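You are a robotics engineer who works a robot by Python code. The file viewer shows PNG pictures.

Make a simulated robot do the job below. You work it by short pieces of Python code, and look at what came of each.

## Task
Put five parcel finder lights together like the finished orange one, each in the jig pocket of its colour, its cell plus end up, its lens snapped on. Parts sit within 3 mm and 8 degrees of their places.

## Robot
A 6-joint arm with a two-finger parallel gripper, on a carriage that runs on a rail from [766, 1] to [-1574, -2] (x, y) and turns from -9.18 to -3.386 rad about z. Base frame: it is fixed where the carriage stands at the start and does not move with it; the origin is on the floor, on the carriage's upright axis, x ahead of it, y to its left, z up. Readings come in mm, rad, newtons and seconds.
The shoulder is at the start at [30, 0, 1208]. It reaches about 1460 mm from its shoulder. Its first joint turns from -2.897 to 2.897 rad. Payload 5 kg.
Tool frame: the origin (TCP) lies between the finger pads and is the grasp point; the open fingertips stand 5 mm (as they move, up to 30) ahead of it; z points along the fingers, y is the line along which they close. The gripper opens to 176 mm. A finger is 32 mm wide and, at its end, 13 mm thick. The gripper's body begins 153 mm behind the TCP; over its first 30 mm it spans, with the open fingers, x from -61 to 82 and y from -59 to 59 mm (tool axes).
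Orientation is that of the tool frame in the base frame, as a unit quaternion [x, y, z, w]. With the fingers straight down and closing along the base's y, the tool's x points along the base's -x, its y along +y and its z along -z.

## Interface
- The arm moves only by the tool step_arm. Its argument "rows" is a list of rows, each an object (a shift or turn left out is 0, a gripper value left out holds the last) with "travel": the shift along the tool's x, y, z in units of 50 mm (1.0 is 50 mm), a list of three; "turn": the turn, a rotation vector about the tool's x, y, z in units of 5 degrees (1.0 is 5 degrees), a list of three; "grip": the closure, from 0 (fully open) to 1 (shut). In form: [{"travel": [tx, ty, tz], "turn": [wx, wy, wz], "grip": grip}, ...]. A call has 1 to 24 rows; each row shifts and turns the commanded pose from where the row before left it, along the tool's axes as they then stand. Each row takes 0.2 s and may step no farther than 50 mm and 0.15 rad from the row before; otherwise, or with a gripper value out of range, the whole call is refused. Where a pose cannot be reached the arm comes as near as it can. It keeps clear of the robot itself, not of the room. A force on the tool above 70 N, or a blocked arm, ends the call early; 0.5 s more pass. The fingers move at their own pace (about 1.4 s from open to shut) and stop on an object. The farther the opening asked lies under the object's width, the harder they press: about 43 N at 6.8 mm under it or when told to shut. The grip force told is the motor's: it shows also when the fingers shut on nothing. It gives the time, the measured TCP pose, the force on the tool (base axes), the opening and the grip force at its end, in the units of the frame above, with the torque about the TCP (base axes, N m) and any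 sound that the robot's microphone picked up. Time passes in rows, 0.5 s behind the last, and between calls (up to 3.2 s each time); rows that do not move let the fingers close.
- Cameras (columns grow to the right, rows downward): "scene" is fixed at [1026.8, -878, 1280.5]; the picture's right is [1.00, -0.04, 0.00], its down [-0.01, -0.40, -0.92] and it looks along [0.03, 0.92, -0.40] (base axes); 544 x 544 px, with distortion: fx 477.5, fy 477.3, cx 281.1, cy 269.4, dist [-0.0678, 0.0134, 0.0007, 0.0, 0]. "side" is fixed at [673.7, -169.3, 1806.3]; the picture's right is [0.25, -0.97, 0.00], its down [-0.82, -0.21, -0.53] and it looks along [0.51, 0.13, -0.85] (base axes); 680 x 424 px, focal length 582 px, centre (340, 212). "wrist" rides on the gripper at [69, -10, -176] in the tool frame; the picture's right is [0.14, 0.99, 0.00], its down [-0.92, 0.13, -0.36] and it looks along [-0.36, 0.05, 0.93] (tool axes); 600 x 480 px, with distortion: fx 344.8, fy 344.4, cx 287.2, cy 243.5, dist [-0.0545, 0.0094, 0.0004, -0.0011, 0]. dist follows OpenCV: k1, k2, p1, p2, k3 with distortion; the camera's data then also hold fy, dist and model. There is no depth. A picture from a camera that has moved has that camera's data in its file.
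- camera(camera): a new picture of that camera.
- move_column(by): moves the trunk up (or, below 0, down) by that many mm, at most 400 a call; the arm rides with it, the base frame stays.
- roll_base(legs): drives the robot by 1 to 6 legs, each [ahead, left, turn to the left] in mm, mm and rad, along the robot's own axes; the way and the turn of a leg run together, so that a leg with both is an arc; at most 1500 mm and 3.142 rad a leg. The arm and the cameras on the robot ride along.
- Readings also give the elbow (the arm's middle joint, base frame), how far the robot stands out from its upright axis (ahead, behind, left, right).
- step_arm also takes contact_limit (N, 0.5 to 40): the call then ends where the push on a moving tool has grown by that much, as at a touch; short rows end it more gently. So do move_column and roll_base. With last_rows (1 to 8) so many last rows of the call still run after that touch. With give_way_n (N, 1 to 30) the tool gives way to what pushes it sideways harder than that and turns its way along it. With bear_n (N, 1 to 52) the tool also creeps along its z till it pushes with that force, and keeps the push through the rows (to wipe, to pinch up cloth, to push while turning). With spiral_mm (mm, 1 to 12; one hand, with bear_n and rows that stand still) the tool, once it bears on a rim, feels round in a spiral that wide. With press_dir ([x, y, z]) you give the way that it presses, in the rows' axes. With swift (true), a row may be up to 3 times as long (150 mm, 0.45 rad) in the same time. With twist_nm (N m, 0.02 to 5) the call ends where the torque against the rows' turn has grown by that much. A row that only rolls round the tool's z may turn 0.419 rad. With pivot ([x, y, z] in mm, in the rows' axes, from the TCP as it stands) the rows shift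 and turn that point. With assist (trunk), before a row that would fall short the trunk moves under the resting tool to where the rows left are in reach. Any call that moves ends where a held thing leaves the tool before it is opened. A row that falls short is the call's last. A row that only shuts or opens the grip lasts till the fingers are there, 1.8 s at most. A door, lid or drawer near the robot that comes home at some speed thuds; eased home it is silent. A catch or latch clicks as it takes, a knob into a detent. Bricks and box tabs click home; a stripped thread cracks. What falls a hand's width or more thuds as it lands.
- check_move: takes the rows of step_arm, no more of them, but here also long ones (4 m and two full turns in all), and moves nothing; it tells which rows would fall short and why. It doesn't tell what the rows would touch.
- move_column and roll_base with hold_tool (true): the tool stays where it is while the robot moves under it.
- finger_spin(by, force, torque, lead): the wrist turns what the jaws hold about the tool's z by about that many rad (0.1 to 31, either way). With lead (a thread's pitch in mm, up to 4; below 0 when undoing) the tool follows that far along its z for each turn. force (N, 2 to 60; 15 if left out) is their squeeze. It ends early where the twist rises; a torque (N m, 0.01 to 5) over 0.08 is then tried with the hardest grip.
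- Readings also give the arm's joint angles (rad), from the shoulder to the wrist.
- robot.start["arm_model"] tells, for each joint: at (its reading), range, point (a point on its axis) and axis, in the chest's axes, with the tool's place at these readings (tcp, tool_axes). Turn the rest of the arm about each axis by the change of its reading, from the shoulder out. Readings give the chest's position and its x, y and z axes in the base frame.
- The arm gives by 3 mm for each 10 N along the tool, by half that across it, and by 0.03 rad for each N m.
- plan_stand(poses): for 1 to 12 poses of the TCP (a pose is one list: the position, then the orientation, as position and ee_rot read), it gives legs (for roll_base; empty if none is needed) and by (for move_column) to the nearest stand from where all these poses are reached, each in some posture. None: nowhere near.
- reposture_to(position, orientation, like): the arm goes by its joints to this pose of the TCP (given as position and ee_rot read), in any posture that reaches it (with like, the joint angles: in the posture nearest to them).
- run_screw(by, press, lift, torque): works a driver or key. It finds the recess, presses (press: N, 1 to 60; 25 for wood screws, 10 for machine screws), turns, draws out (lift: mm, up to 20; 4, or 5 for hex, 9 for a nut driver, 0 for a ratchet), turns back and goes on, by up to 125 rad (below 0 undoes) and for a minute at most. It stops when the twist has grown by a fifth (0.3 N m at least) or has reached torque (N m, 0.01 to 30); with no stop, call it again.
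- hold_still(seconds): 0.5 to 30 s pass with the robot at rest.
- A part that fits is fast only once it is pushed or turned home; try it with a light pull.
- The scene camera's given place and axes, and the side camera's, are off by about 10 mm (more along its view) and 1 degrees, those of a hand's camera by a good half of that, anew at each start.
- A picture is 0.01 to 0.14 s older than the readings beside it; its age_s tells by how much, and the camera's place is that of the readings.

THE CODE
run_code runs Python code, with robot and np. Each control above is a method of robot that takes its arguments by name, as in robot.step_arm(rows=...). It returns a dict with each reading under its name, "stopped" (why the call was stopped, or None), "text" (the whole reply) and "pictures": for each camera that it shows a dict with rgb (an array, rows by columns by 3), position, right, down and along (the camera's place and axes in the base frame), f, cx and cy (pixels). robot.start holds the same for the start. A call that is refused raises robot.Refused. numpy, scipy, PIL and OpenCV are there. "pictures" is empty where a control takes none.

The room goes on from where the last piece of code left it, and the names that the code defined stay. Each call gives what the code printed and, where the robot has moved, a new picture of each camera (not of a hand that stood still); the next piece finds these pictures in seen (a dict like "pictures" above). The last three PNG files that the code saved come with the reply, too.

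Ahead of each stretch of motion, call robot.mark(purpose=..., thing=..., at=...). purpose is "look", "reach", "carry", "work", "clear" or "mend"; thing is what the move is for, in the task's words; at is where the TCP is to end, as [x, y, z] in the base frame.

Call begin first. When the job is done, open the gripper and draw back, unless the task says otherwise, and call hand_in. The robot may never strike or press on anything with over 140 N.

Request:
begin()

```text
The code runs in /workdir/runs/start0.
time: 0.0
position: [593.8, 220.3, 1041.3]
ee_rot: [0.0, 1.0, 0.0, 0.0]
wrist_force: [-0.2, -0.3, -0.2]
moment: [-0.02, 0.03, -0.01]
grip_width: 175.9
grip_force: 0.1
joint angles: [-0.374, 0.476, 0.0, 2.161, 0.0, 0.504, 0.374]
elbow: [342.2, 121.6, 1764.1]
trunk travel left (down, up): [-175.0, 175.0]
robot x, y, heading: [3.2, -0.0, 0.0]
stands out: [996.0, 1804.0, 350.0, 247.0]
chest position: [-0.9, 0.5, 1207.7]
chest axes: [[1.0, 0.0, 0.0], [0.0, 1.0, 0.0], [0.0, 0.0, 1.0]]
at 0 s; pictures: scene, wrist, side
```

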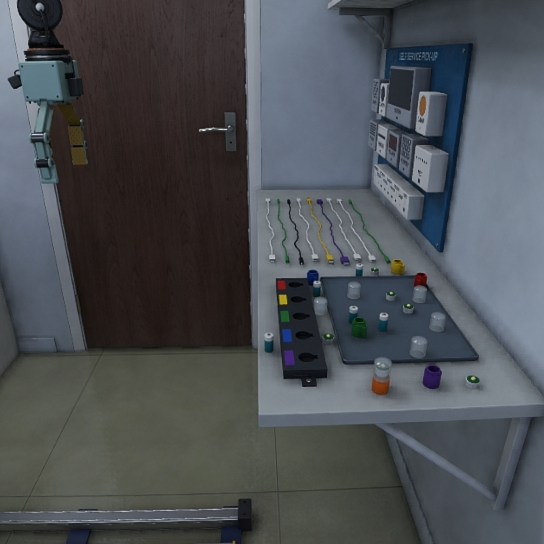

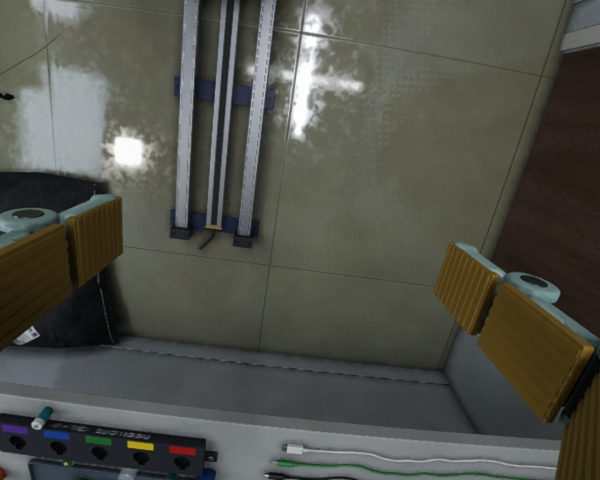

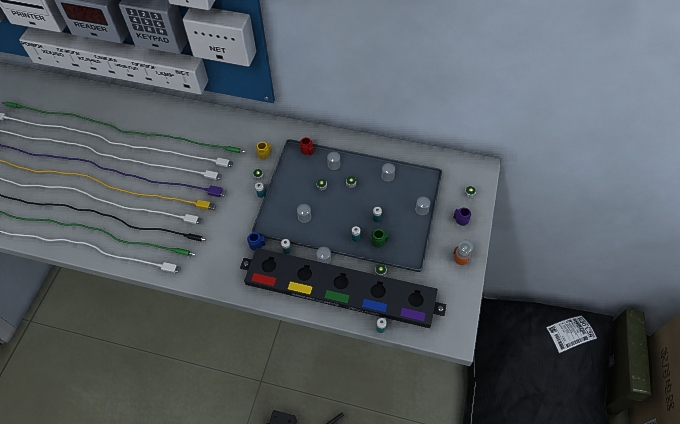

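```python
import numpy as np, cv2
from PIL import Image
s=robot.start
for k,v in s.items():
    if k not in('pictures','text'): print(k,v)
for n,p in s['pictures'].items():
    print(n,{k:(v if k!='rgb' else v.shape) for k,v in p.items()})
def crop(p,x0,y0,x1,y1,sc,name):
    im=Image.fromarray(p['rgb'][y0:y1,x0:x1]).resize(((x1-x0)*sc,(y1-y0)*sc),Image.LANCZOS); im.save(name)
crop(s['pictures']['side'],230,120,500,350,5,'a.png')
crop(s['pictures']['scene'],250,245,500,410,5,'b.png')
crop(s['pictures']['wrist'],0,380,300,480,4,'c.png')
```

```text
stopped None
time 0.0
position [593.8, 220.3, 1041.3]
ee_rot [0.0, 1.0, 0.0, 0.0]
wrist_force [-0.2, -0.3, -0.2]
moment [-0.02, 0.03, -0.01]
grip_width 175.9
grip_force 0.1
joint angles [-0.374, 0.476, 0.0, 2.161, 0.0, 0.504, 0.374]
elbow [342.2, 121.6, 1764.1]
trunk travel left (down, up) [-175.0, 175.0]
robot x, y, heading [3.2, -0.0, 0.0]
stands out [996.0, 1804.0, 350.0, 247.0]
chest position [-0.9, 0.5, 1207.7]
chest axes [[1.0, 0.0, 0.0], [0.0, 1.0, 0.0], [0.0, 0.0, 1.0]]
arm_model {'at': [-0.37367, 0.47578, 0.0, 2.16107, 0.0, 0.50492, 0.37367], 'range': [[-2.86234, 2.86234], [-1.46608, 2.05949], [0.0, 0.0], [0.03491, 2.56563], [-2.86234, 2.86234], [-2.00713, 2.00713], [-3.00197, 3.00197]], 'point': [[30.0, 0.0, -178.0], [30.0, 0.0, 0.0], [113.1, 32.6, 173.2], [344.2, 123.2, 556.9], [448.7, 164.1, 446.9], [592.7, 220.6, 166.9], [592.7, 220.6, 96.9]], 'axis': [[0.0, 0.0, -1.0], [-0.365, 0.931, 0.0], [0.0, 0.0, 0.0], [-0.365, 0.931, 0.0], [0.4503, 0.1765, -0.8753], [-0.365, 0.931, 0.0], [0.0, 0.0, -1.0]], 'slides': [False, False, False, False, False, False, False], 'tcp': [592.7, 220.6, -166.1], 'tool_axes': [[-1.0, 0.0, 0.0], [0.0, 1.0, 0.0], [0.0, 0.0, -1.0]]}
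scene {'position': array([1026.8, -878. , 1280.5]), 'right': array([ 0.9993, -0.0365,  0.    ]), 'down': array([-0.0145, -0.3986, -0.917 ]), 'along': array([ 0.0334,  0.9164, -0.3988]), 'f': 477.5, 'cx': 281.1, 'cy': 269.4, 'fy': 477.3, 'dist': array([-0.0678,  0.0134,  0.0007,  0.    ,  0.    ]), 'model': 'radial', 'age_s': 0.047, 'rgb': (544, 544, 3)}
wrist {'position': array([ 523.9,  210.6, 1217.8]), 'right': array([-0.1393,  0.9903, -0.0011]), 'down': array([0.9225, 0.1302, 0.3635]), 'along': array([ 0.3601,  0.0496, -0.9316]), 'f': 344.8, 'cx': 287.2, 'cy': 243.5, 'fy': 344.4, 'dist': array([-0.0545,  0.0094,  0.0004, -0.0011,  0.    ]), 'model': 'radial', 'age_s': 0.056, 'rgb': (480, 600, 3)}
side {'position': array([ 673.7, -169.3, 1806.3]), 'right': array([ 0.2464, -0.9692,  0.    ]), 'down': array([-0.8237, -0.2094, -0.527 ]), 'along': array([ 0.5107,  0.1299, -0.8499]), 'f': 582.5, 'cx': 340.0, 'cy': 212.0, 'age_s': 0.03, 'rgb': (424, 680, 3)}
at 0 s; pictures: a.png, b.png, c.png
```

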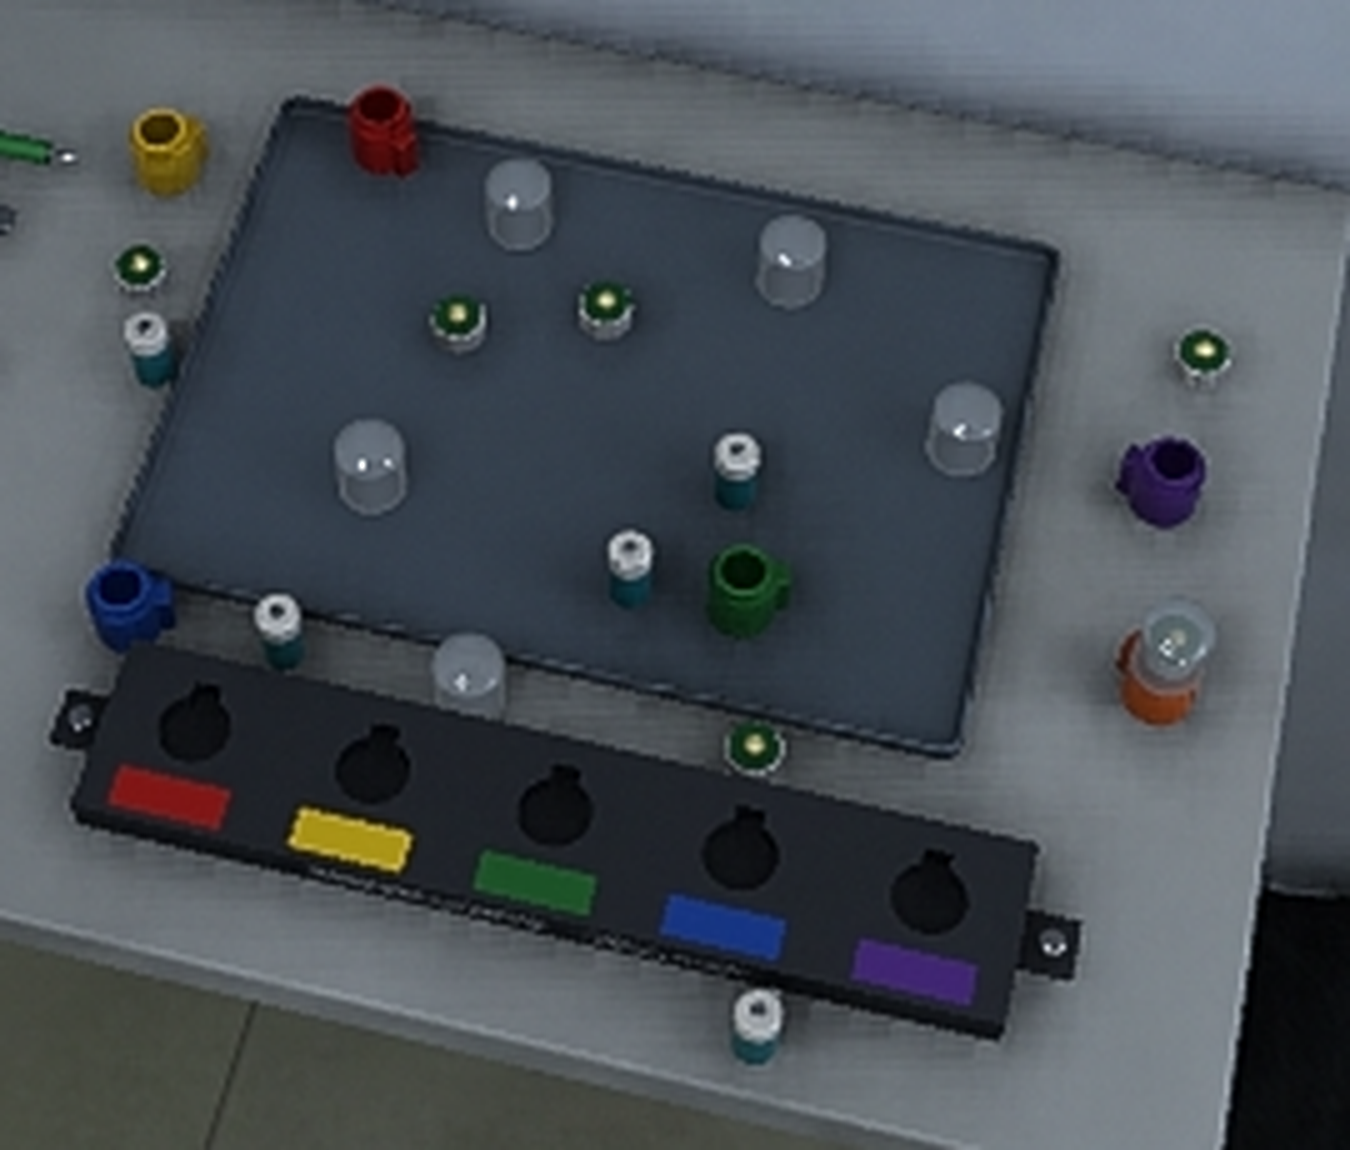

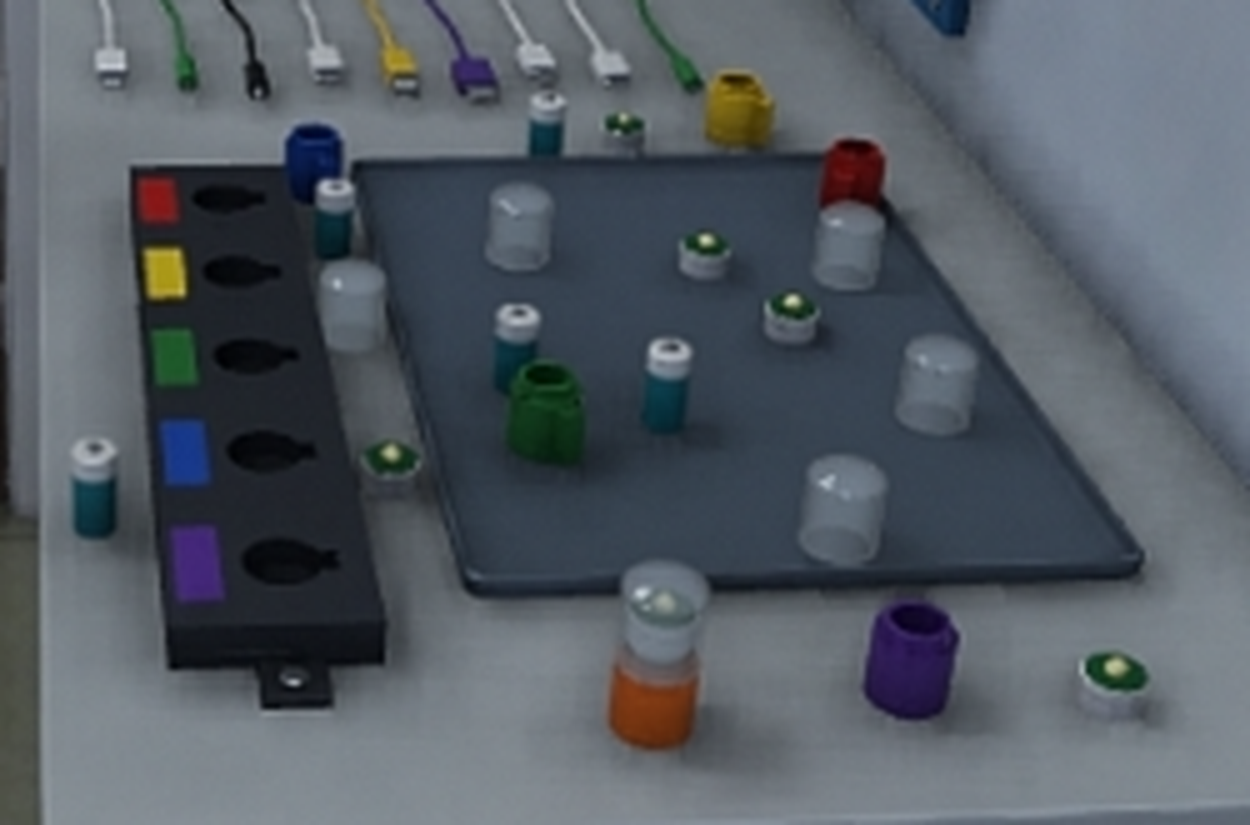

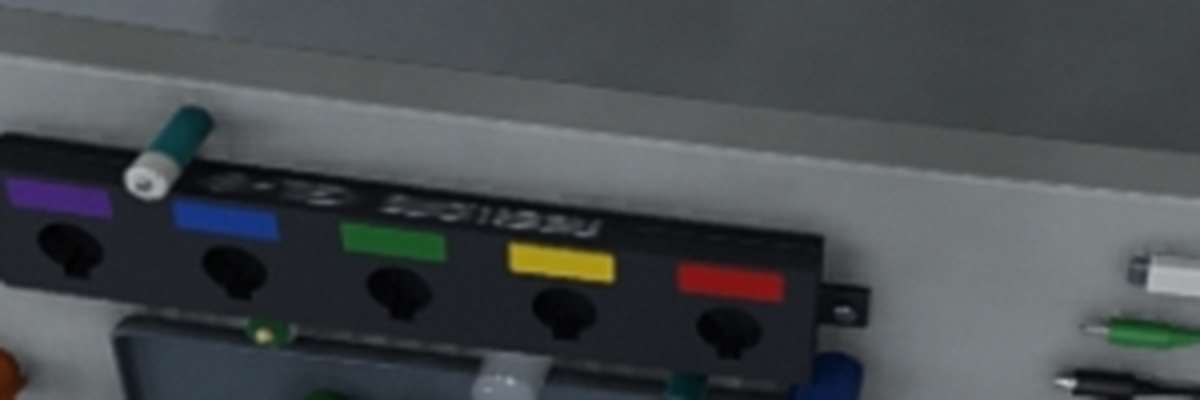

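```python
from scipy.spatial.transform import Rotation as Rot
from scipy.optimize import least_squares
np.set_printoptions(precision=2,suppress=True,linewidth=160)
def Kd(p):
    K=np.array([[p['f'],0,p['cx']],[0,p.get('fy',p['f']),p['cy']],[0,0,1.]]); d=np.array(p.get('dist',np.zeros(5)),float); return K,d
def Rc(p):
    R=np.array([p['right'],p['down'],p['along']],float).T
    u,_,vt=np.linalg.svd(R); return u@vt
def ray(p,uv):
    K,d=Kd(p); n=cv2.undistortPoints(np.array([[uv]],float),K,d)[0,0]
    v=Rc(p)@np.array([n[0],n[1],1]); return np.array(p['position'],float),v/np.linalg.norm(v)
def proj(p,X):
    K,d=Kd(p); X=np.atleast_2d(np.array(X,float)); Xc=(X-p['position'])@Rc(p)
    return cv2.projectPoints(Xc,np.zeros(3),np.zeros(3),K,d)[0][:,0]
def tri(obs):
    A=np.zeros((3,3));b=np.zeros(3);rs=[]
    for p,uv in obs:
        o,v=ray(p,uv);M=np.eye(3)-np.outer(v,v);A+=M;b+=M@o;rs.append((o,M))
    X=np.linalg.solve(A,b);return X,[np.linalg.norm(M@(X-o)) for o,M in rs]
def onz(p,uv,z):
    o,v=ray(p,uv);return o+v*(z-o[2])/v[2]
P0=s['pictures']
sd=lambda x,y:(230+x/5-.5,120+y/5-.5)
sc=lambda x,y:(250+x/5-.5,245+y/5-.5)
wr=lambda x,y:(x/4-.5,380+y/4-.5)
pts={
'pk_red':((195,728),(222,198),(729,328)),
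'pk_yel':((373,770),(236,271),(565,311)),
'pk_grn':((555,811),(249,356),(399,291)),
'pk_blu':((741,854),(264,451),(235,268)),
'pk_pur':((930,897),(282,562),(70,245)),
'h_red':((380,103),(853,147),None),
'h_yel':((158,129),(736,79),None),
'h_blu':((120,583),(314,131),None),
'h_grn':((744,568),(545,375),None),
'h_pur':((1177,460),(916,618),None),
'c1':((146,327),(548,98),None),
'c2':((277,611),(335,186),None),
'c3':((630,548),(517,313),None),
'c4':((738,450),(670,349),None),
'c5':((759,1009),(95,449),(145,184)),
'b1':((141,263),(624,119),None),
'b2':((458,313),(706,240),None),
'b3':((606,299),(792,301),None),
'b4':((755,744),(391,452),(264,335)),
'b5':((1205,349),(1116,665),None),
'l1':((519,183),(850,215),None),
'l2':((793,240),(941,350),None),
'l3':((968,407),(846,472),None),
'l4':((369,445),(521,196),None),
'l5':((469,660),(352,273),None),
'or':((1179,630),(665,580),None),
'scrL':((80,717),None,(843,310)),
'scrR':((1053,942),(293,679),None),
'matNL':((115,560),(358,162),None),
'matNR':((957,750),(470,585),None),
'matFR':((1055,252),(1143,558),None),
'jigNR_top':((1003,1015),(167,627),None),
'jigFR_top':((1037,845),(385,622),None),
}
for k,(a,b,c) in pts.items():
    obs=[(P0['side'],sd(*a))]
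    if b: obs.append((P0['scene'],sc(*b)))
    X,e=tri(obs) if len(obs)>1 else (None,None)
    out=f"{k} {X} {np.array(e) if e else ''}"
    if c:
        obs.append((P0['wrist'],wr(*c))); X,e=tri(obs); out+=f" | {X} {np.array(e)}"
    print(out)
```

```text
pk_red [1099.91   76.26  835.02] [11.34 11.34] | [1104.81   96.39  818.34] [19.49 13.52 12.82]
pk_yel [1101.12    8.18  833.17] [10.76 10.76] | [1106.23   25.97  817.45] [18.07 13.24 12.3 ]
pk_grn [1102.05  -60.6   831.2 ] [11.18 11.18] | [1107.14  -45.32  816.54] [17.1  13.66 11.51]
pk_blu [1102.58 -130.07  830.27] [11.15 11.15] | [1107.63 -116.6   815.75] [16.51 13.63 11.04]
pk_pur [1103.44 -199.62  828.94] [11.23 11.23] | [1108.22 -188.31  815.11] [15.69 13.5  10.16]
h_red [1385.71   88.21  851.31] [12.24 12.24]
h_yel [1353.69  174.27  848.55] [10.9 10.9]
h_blu [1144.53  119.12  848.23] [11.53 11.53]
h_grn [1209.25 -106.09  846.74] [11.64 11.64]
h_pur [1300.97 -257.5   841.39] [11.41 11.41]
c1 [1256.43  146.25  851.45] [10.75 10.75]
c2 [1147.64   58.44  848.56] [11.33 11.33]
c3 [1205.84  -62.69  849.67] [11.31 11.31]
c4 [1258.99  -92.45  849.05] [11.21 11.21]
c5 [1041.07 -149.58  844.  ] [11.04 11.04] | [1044.88 -137.01  829.7 ] [15.92 13.78 10.85]
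b1 [1298.07  164.84  832.14] [10.77 10.77]
b2 [1305.37   32.68  832.53] [11.1 11.1]
b3 [1327.24  -23.4   831.91] [11.07 11.07]
b4 [1149.54 -125.07  825.74] [10.92 10.92] | [1155.35 -111.7   811.65] [16.33 13.11 10.75]
b5 [1367.89 -262.36  824.13] [11.37 11.37]
l1 [1363.49   22.54  848.36] [10.98 10.98]
l2 [1364.59  -91.67  845.87] [11.07 11.07]
l3 [1302.85 -174.7   844.63] [11.54 11.54]
l4 [1226.52   46.01  848.44] [11.19 11.19]
l5 [1147.21  -15.8   844.27] [11.63 11.63]
or [1214.59 -266.73  864.08] [10.26 10.26]
scrL None  | [1137.04  146.6   773.18] [6.23 6.23]
scrR [1103.35 -246.4   815.38] [11.17 11.17]
matNL [1165.94  131.28  826.26] [10.51 10.51]
matNR [1168.59 -198.65  817.79] [11.91 11.91]
matFR [1405.17 -195.91  819.28] [10.82 10.82]
jigNR_top [1064.62 -233.34  828.1 ] [12.67 12.67]
jigFR_top [1134.   -233.47  827.55] [10.97 10.97]
at 0 s; pictures: none, as the robot has not moved
```

```python
r=robot.camera(camera='side'); print(r.keys()); print(r['text'])
def snap(name,n=4):
    ps=[robot.camera(camera=name)['pictures'][name] for i in range(n)]
    p=dict(ps[-1]); p['rgb']=np.clip(np.mean([q['rgb'].astype(float) for q in ps],0)+.5,0,255).astype(np.uint8)
    p['sd']=float(np.std([q['rgb'].astype(float) for q in ps],0).mean())
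    return p
A0={n:snap(n,6) for n in('side','scene','wrist')}
print({n:A0[n]['sd'] for n in A0})
Image.fromarray(A0['scene']['rgb']).resize((1360,1360),Image.LANCZOS).save('a.png')
Image.fromarray(A0['side']['rgb']).resize((1700,1060),Image.LANCZOS).save('b.png')
q=[0,1,0,0]
print(robot.plan_stand(poses=[[1390,90,840]+q,[1370,-262,830]+q,[1040,-150,840]+q,[1100,76,980]+q,[1355,175,950]+q])['text'])
```

```text
dict_keys(['stopped', 'text', 'taken', 'pictures'])
taken
{'side': 0.6789022009893666, 'scene': 0.663614106268085, 'wrist': 2.387391995916538}
legs: [[523.6, 0.7, 0.0]]
by: 0.0
at 0 s; pictures: scene, wrist, side, a.png, b.png
```

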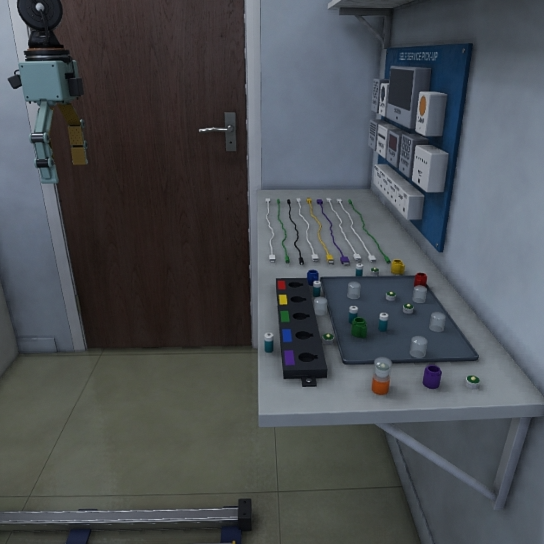

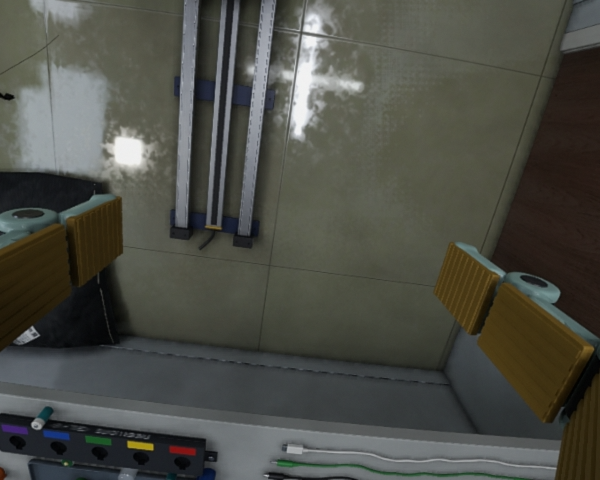

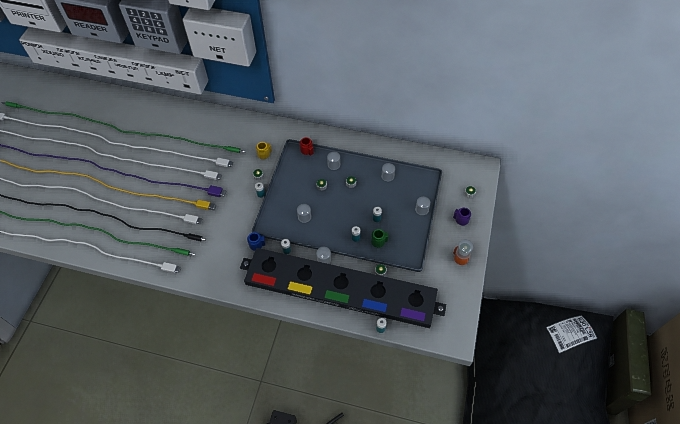

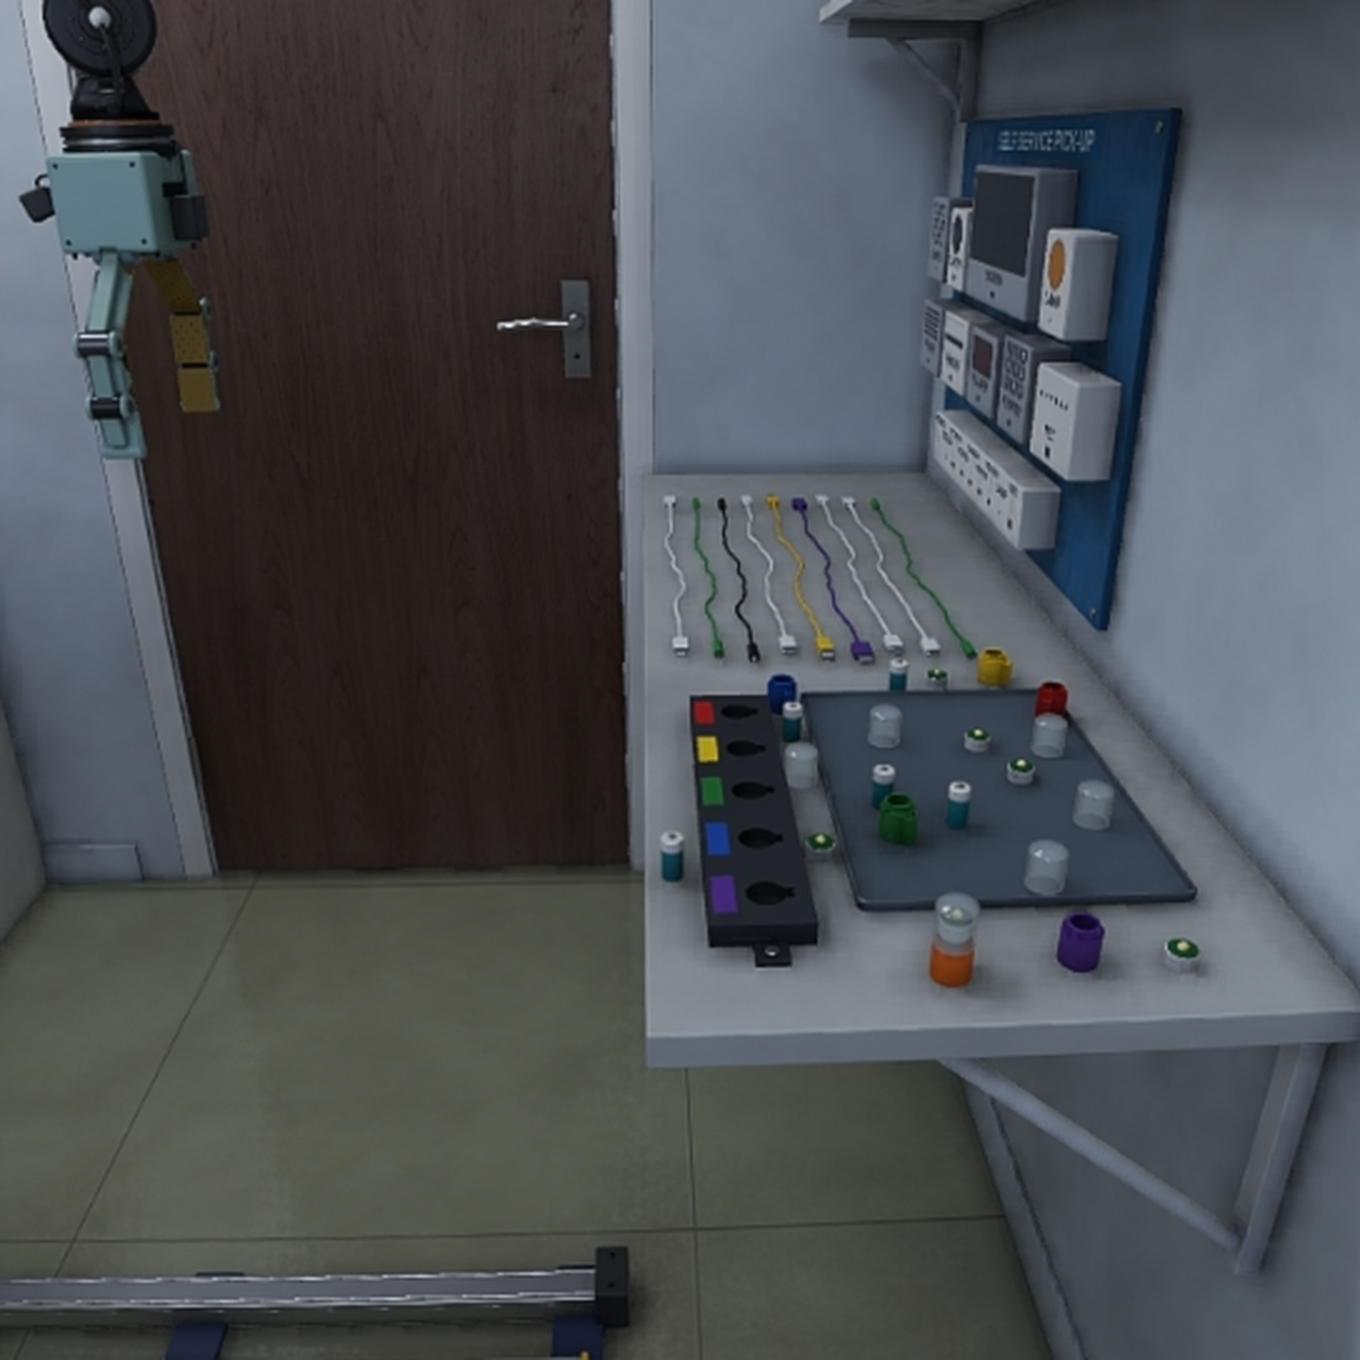

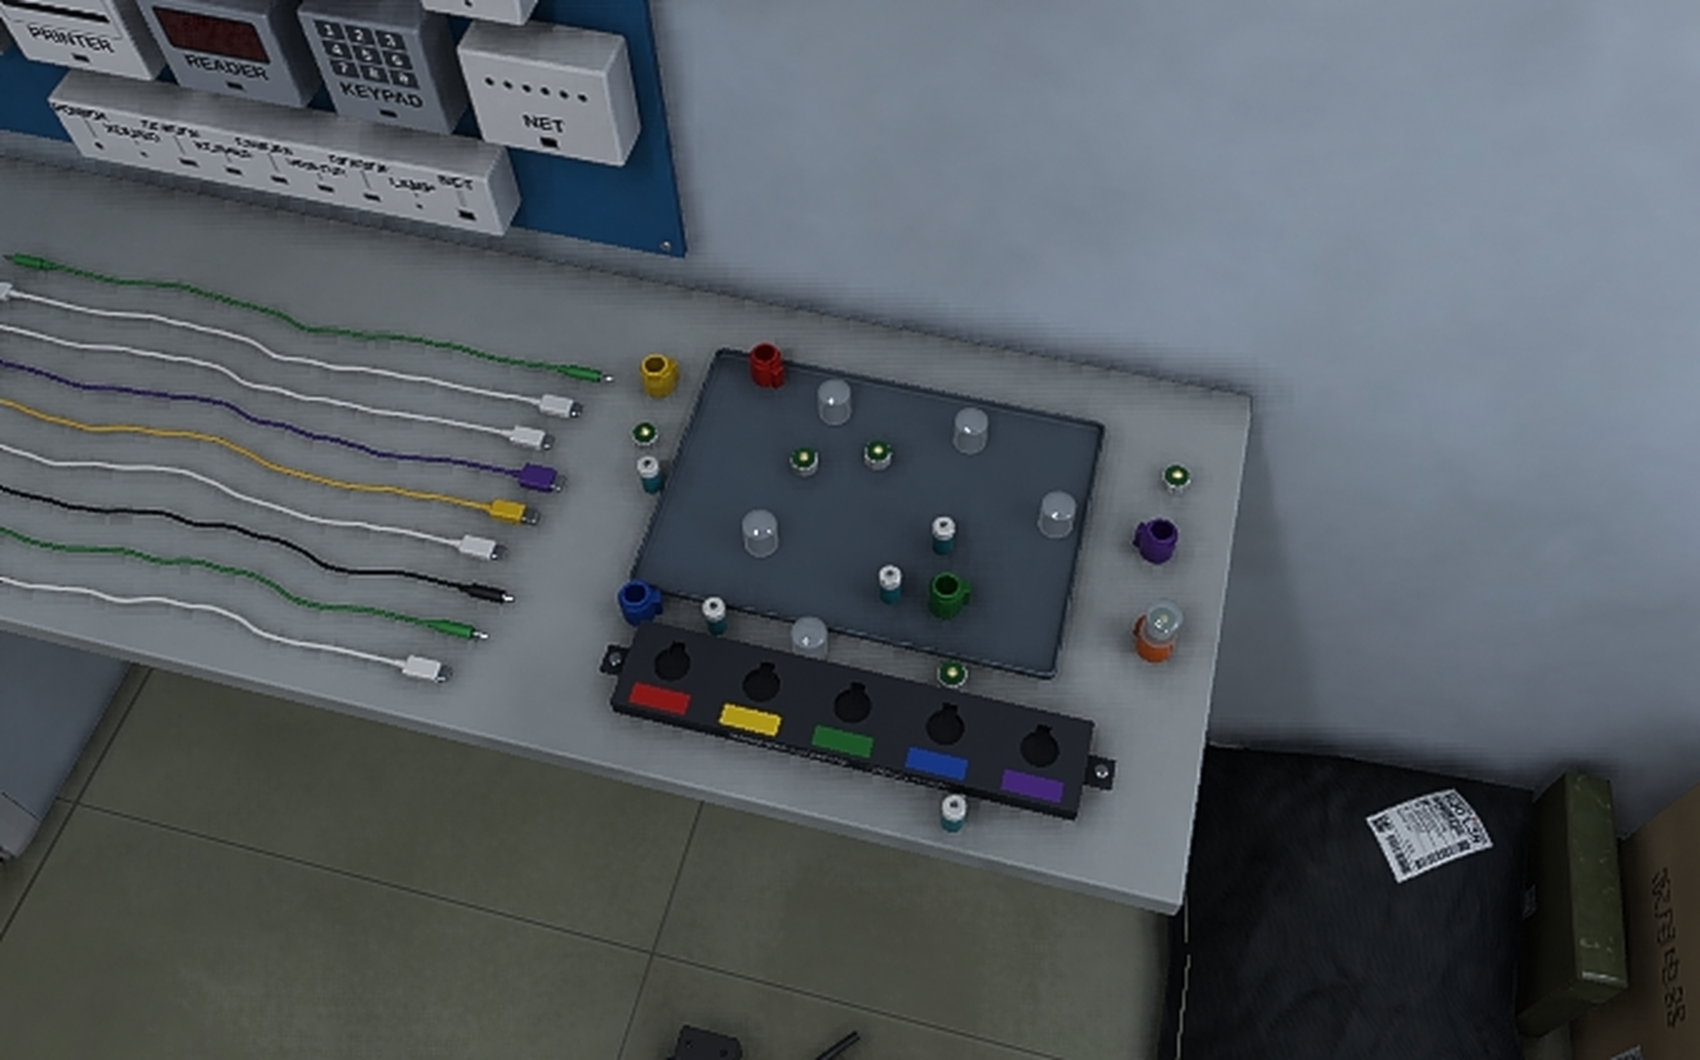

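```python
f25=lambda x,y:(x/2.5-.5,y/2.5-.5)
OBS=[]  # (picture key, point name, uv, sigma)
for k,(a,b,c) in pts.items():
    if k=='scrL' or k.startswith('mat') or k.startswith('jig') or k=='or': sg=1.0
    else: sg=.4
    OBS.append(('side',k,sd(*a),sg))
    if b: OBS.append(('scene',k,sc(*b),sg))
    if c: OBS.append(('w0',k,wr(*c),sg*1.5))
for k,a,b in [('tFR',(1251,398),(1360,1011)),('tNR',(1181,903),(648,1038)),('panBR',(667,246),(1094,611))]:
    OBS.append(('side',k,f25(*a),1.));OBS.append(('scene',k,f25(*b),1.))
PIC={'side':A0['side'],'scene':A0['scene'],'w0':A0['wrist']}
def adj(p,d):
    q=dict(p);R=Rot.from_rotvec(d[3:]).as_matrix()@Rc(p);q['right'],q['down'],q['along']=R.T;q['position']=np.array(p['position'])+d[:3];return q
names=sorted({o[1] for o in OBS})
X0=np.array([tri([(PIC[o[0]],o[2]) for o in OBS if o[1]==n])[0] for n in names])
def res(x):
    C={k:adj(PIC[k],x[6*i:6*i+6]) for i,k in enumerate(PIC)};X=dict(zip(names,x[18:].reshape(-1,3)))
    r=[(proj(C[k],X[n])[0]-uv)/sg for k,n,uv,sg in OBS]
    r+= [x[0:3]/10,x[3:6]/.015,x[6:9]/10,x[9:12]/.015,x[12:15]/5,x[15:18]/.008]
    for g in (['pk_red','pk_yel','pk_grn','pk_blu','pk_pur'],['b1','b4','b5'],['h_yel','h_blu','h_pur'],['c1','c2','c5'],['l1','l2','l3','l4']):
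        z=np.array([X[n][2] for n in g]);r.append((z-z.mean())/.5)
    return np.concatenate(r)
sol=least_squares(res,np.r_[np.zeros(18),X0.ravel()],x_scale='jac')
print(sol.cost,sol.x[:18].reshape(3,6)*[1,1,1,57.3,57.3,57.3])
X=dict(zip(names,sol.x[18:].reshape(-1,3)))
for n in names: print(n,X[n])
```

```text
12.845798490113191 [[-8.03  2.98  7.31  0.7   0.49  0.08]
 [ 4.39  4.16  2.07 -0.8  -0.37 -0.77]
 [ 0.91 -1.79 -2.35 -0.01  0.35  0.04]]
b1 [1320.72  197.64  797.6 ]
b2 [1325.64   58.08  801.08]
b3 [1347.27   -0.83  801.6 ]
b4 [1161.25 -105.87  797.64]
b5 [1385.37 -249.27  797.56]
c1 [1277.18  178.23  817.65]
c2 [1162.12   85.75  817.52]
c3 [1220.46  -41.55  821.3 ]
c4 [1275.03  -72.88  821.16]
c5 [1048.41 -130.74  817.4 ]
h_blu [1160.05  149.95  815.48]
h_grn [1223.3   -86.72  819.05]
h_pur [1316.02 -243.92  815.51]
h_red [1410.26  115.8   819.62]
h_yel [1378.48  206.64  815.34]
jigFR_top [1143.68 -217.83  801.18]
jigNR_top [1071.81 -217.12  801.73]
l1 [1385.73   46.89  817.81]
l2 [1384.48  -72.65  817.75]
l3 [1319.13 -158.44  817.8 ]
l4 [1243.82   72.15  817.75]
l5 [1160.5     7.92  814.69]
matFR [1425.28 -180.63  791.28]
matNL [1182.34  162.96  792.17]
matNR [1179.99 -181.91  790.16]
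or [1226.34 -253.31  840.12]
panBR [1483.32  224.57  850.18]
pk_blu [1112.54 -110.6   802.33]
pk_grn [1112.96  -38.56  802.36]
pk_pur [1112.37 -182.83  802.32]
pk_red [1112.88  105.42  802.35]
pk_yel [1113.07   33.7   802.38]
scrL [1112.36  153.74  788.69]
scrR [1111.86 -230.74  788.56]
tFR [1487.47 -301.61  781.29]
tNR [1029.01 -302.6   781.04]
at 0 s; pictures: none, as the robot has not moved
```

```python
C={k:adj(PIC[k],sol.x[6*i:6*i+6]) for i,k in enumerate(PIC)}
def onax(p,uv,ax,val):
    o,v=ray(p,uv);return o+v*(val-o[ax])/v[ax]
for uv in [(980,20),(1040,0),(965,120),(930,472),(1180,108)]:
    print(uv,onax(C['scene'],f25(*uv),0,1490))
b=onax(C['scene'],f25(980,20),0,1490)
for uv in [(820,20),(835,0),(850,20)]: print(uv,onax(C['scene'],f25(*uv),2,b[2]))
for uv in [(207,215),(20,205),(45,20),(157,20),(62,135),(175,135),(100,17)]:
    print(uv,onax(C['scene'],f25(*uv),1,220.3)-s['position'])
crop(A0['scene'],300,0,544,120,5,'a.png')
crop(A0['scene'],0,0,120,200,6,'b.png')
```

```text
(980, 20) [1490.    895.37 1444.08]
(1040, 0) [1490.    633.14 1442.89]
(965, 120) [1490.    934.79 1319.03]
(930, 472) [1490.    976.46  797.85]
(1180, 108) [1490.    204.04 1318.45]
(820, 20) [1280.67  948.86 1444.08]
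(835, 0) [1263.84  701.86 1444.08]
(850, 20) [1320.84  940.26 1444.08]
(207, 215) [ 66.02  -0.   186.16]
(20, 205) [-93.36  -0.   197.32]
(45, 20) [-45.01  -0.   339.88]
(157, 20) [ 46.33  -0.   338.16]
(62, 135) [-46.87  -0.   252.25]
(175, 135) [ 48.18  -0.   250.49]
(100, 17) [  0.26  -0.   341.2 ]
at 0 s; pictures: a.png, b.png
```

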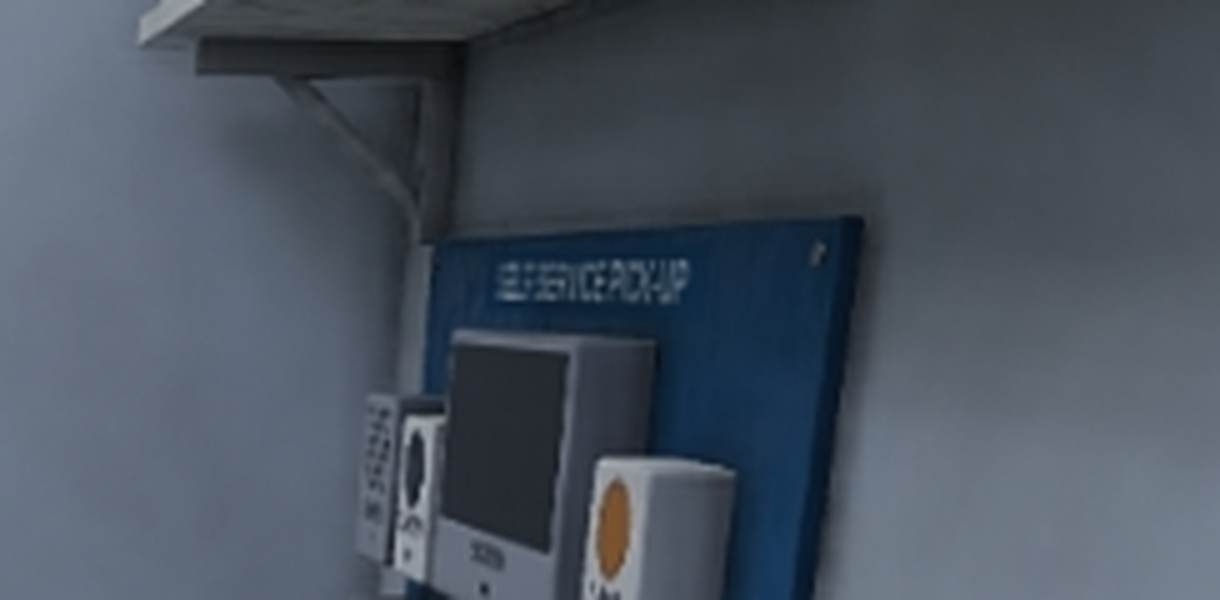

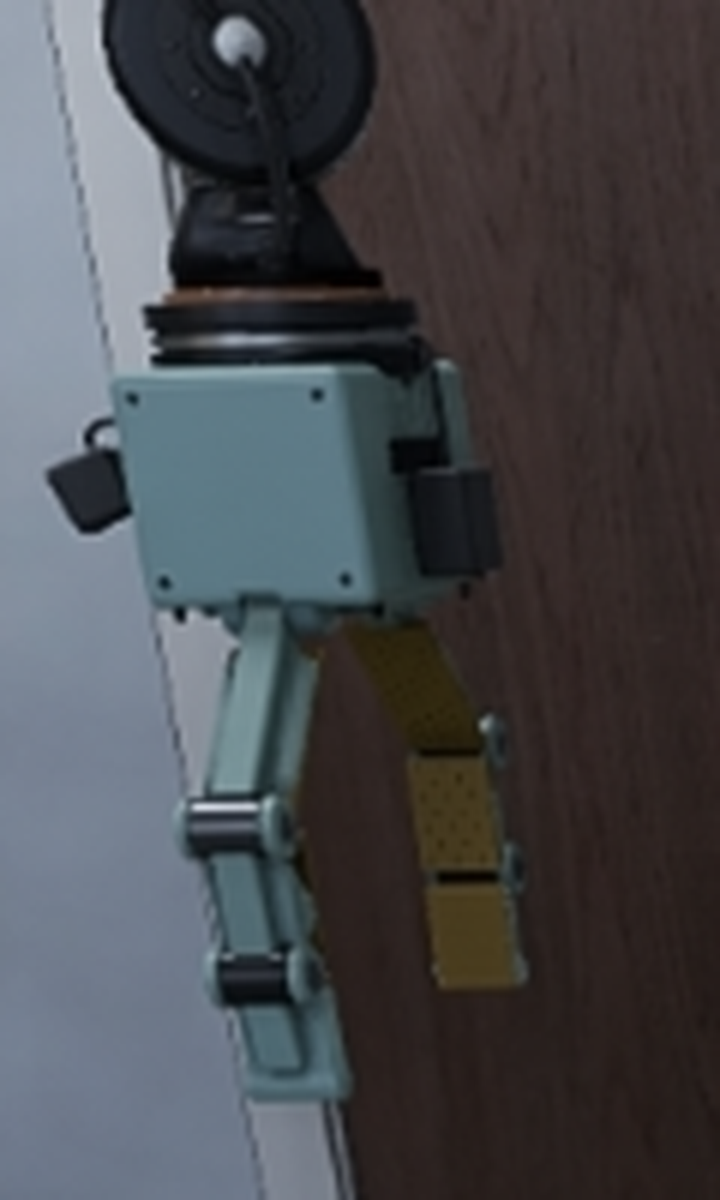

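```python
LOG=[]
def show(r):
    print({k:r[k] for k in r if k not in('text','pictures','chest axes','stands out')})
robot.mark(purpose='reach',thing='blue housing',at=[1044,220,1041])
r=robot.roll_base(legs=[[455,0,0]]); show(r)
def keep(name,r,n=4):
    p=snap('wrist',n); p['tcp']=np.array(r['position'],float); p['q']=np.array(r['ee_rot'],float); p['gw']=r['grip_width']; PIC[name]=p; return p
p=keep('w1',r)
Image.fromarray(p['rgb']).resize((1500,1200),Image.LANCZOS).save('a.png')
print(p['position'],p['right'],p['down'],p['along'])
```

```text
{'stopped': None, 'time': 3.0, 'position': [1049.2, 219.7, 1042.0], 'ee_rot': [0.001, 1.0, 0.0, 0.0], 'wrist_force': [0.0, -0.1, 0.3], 'moment': [0.03, 0.05, 0.02], 'grip_width': 175.9, 'grip_force': 0.0, 'joint angles': [-0.374, 0.476, 0.0, 2.161, 0.0, 0.504, 0.374], 'elbow': [804.1, 123.8, 1764.8], 'trunk travel left (down, up)': [-175.0, 175.0], 'robot x, y, heading': [458.5, -0.9, -0.004], 'chest position': [457.8, 0.1, 1207.7]}
[ 981.4  209.7 1218. ] [-0.14  0.99 -0.  ] [0.92 0.13 0.36] [ 0.36  0.05 -0.93]
at 3 s; pictures: scene, wrist, side, a.png
```

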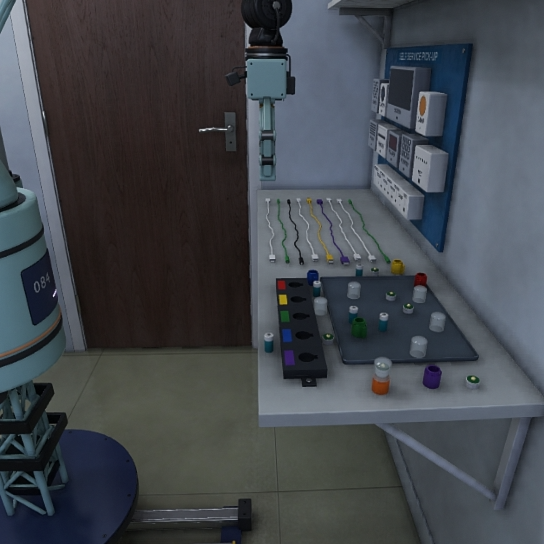

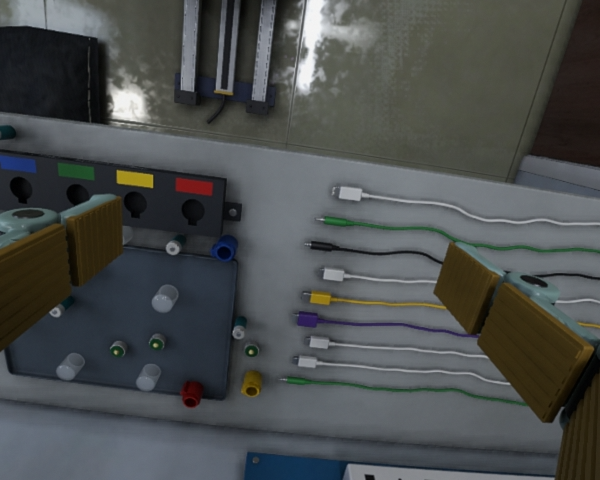

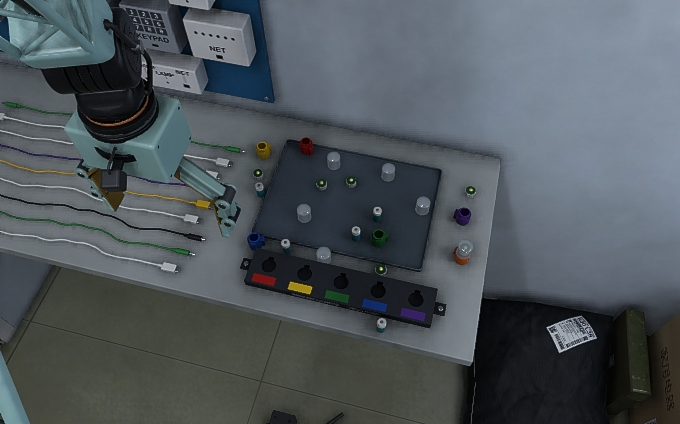

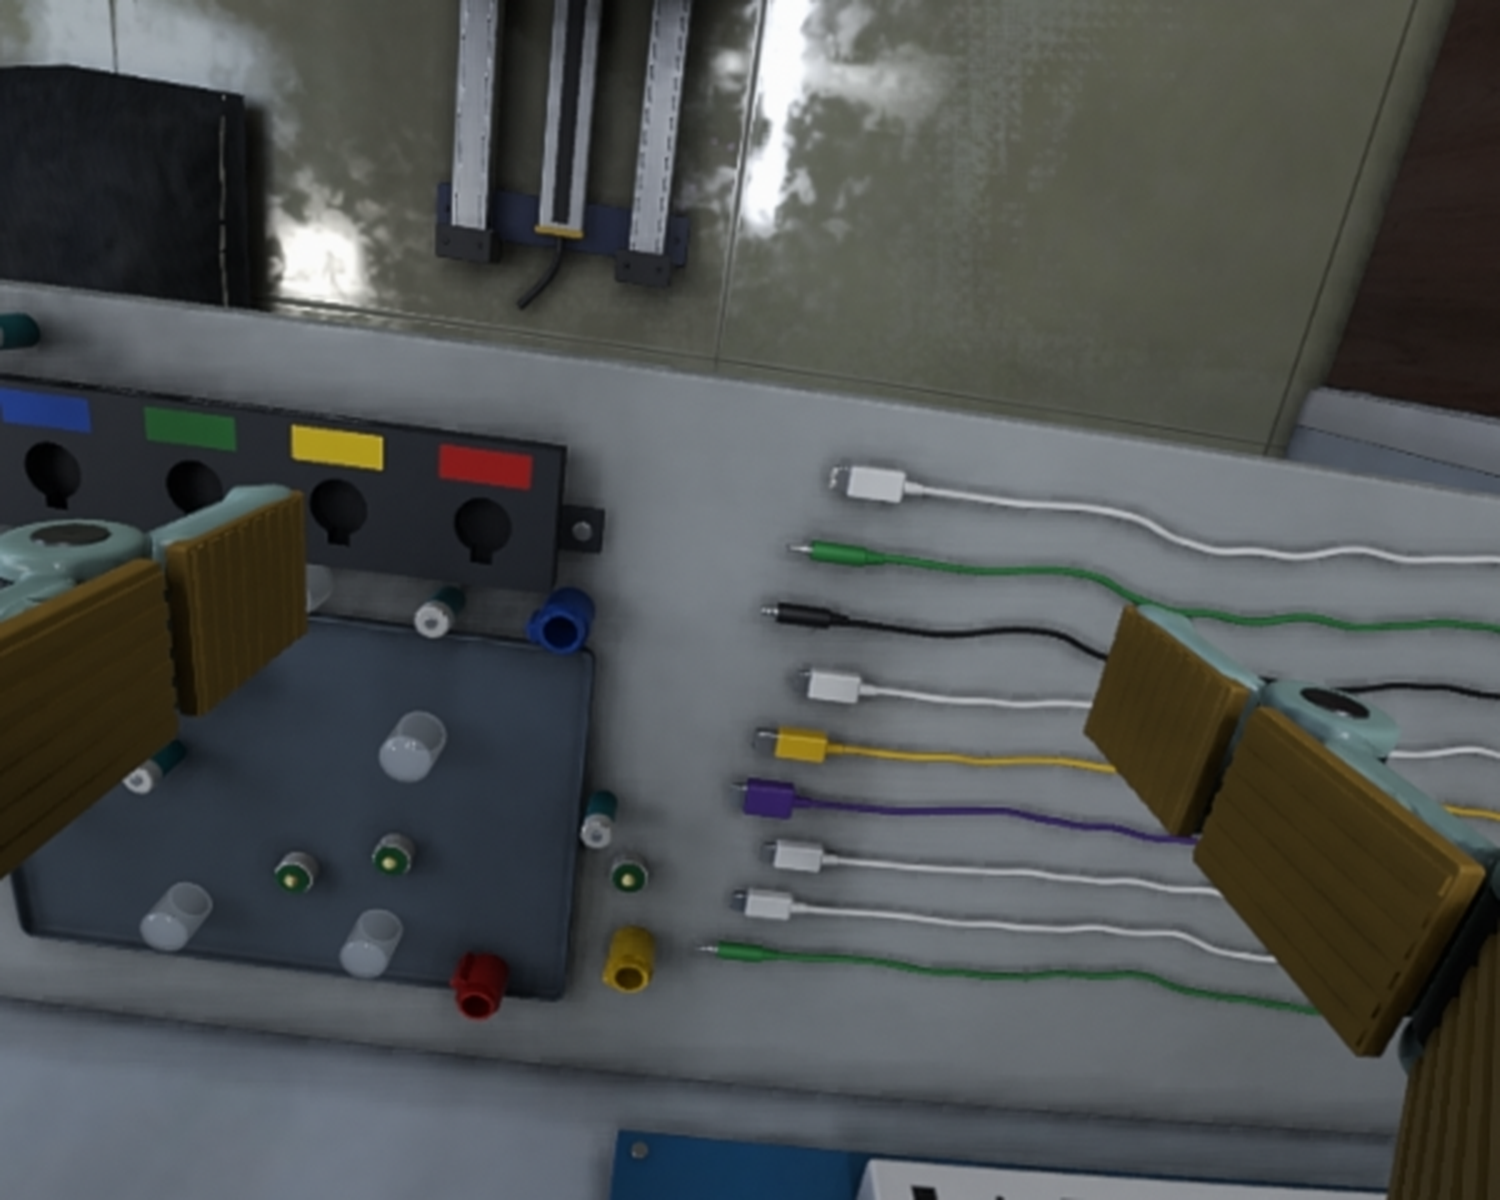

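```python
A1={n:snap(n,3) for n in('side','scene')}
robot.mark(purpose='reach',thing='blue housing',at=[1049,220,912])
r=robot.move_column(by=-130); show(r)
p=keep('w2',r)
Image.fromarray(p['rgb']).resize((1500,1200),Image.LANCZOS).save('a.png')
print(p['position'],p['right'],p['down'],p['along'])
```

```text
{'stopped': None, 'time': 5.2, 'position': [1051.7, 220.4, 914.0], 'ee_rot': [0.001, 1.0, 0.0, 0.0], 'wrist_force': [-0.7, -0.7, -0.9], 'moment': [-0.04, 0.04, 0.03], 'grip_width': 175.9, 'grip_force': 0.1, 'joint angles': [-0.374, 0.475, 0.0, 2.161, 0.0, 0.506, 0.374], 'elbow': [803.8, 123.1, 1633.0], 'trunk travel left (down, up)': [-45.0, 305.0], 'robot x, y, heading': [459.0, -0.9, -0.004], 'chest position': [458.5, -0.1, 1077.6]}
[ 982.9  210.2 1089. ] [-0.14  0.99  0.  ] [0.92 0.13 0.36] [ 0.36  0.05 -0.93]
at 5 s; pictures: scene, wrist, side, a.png
```

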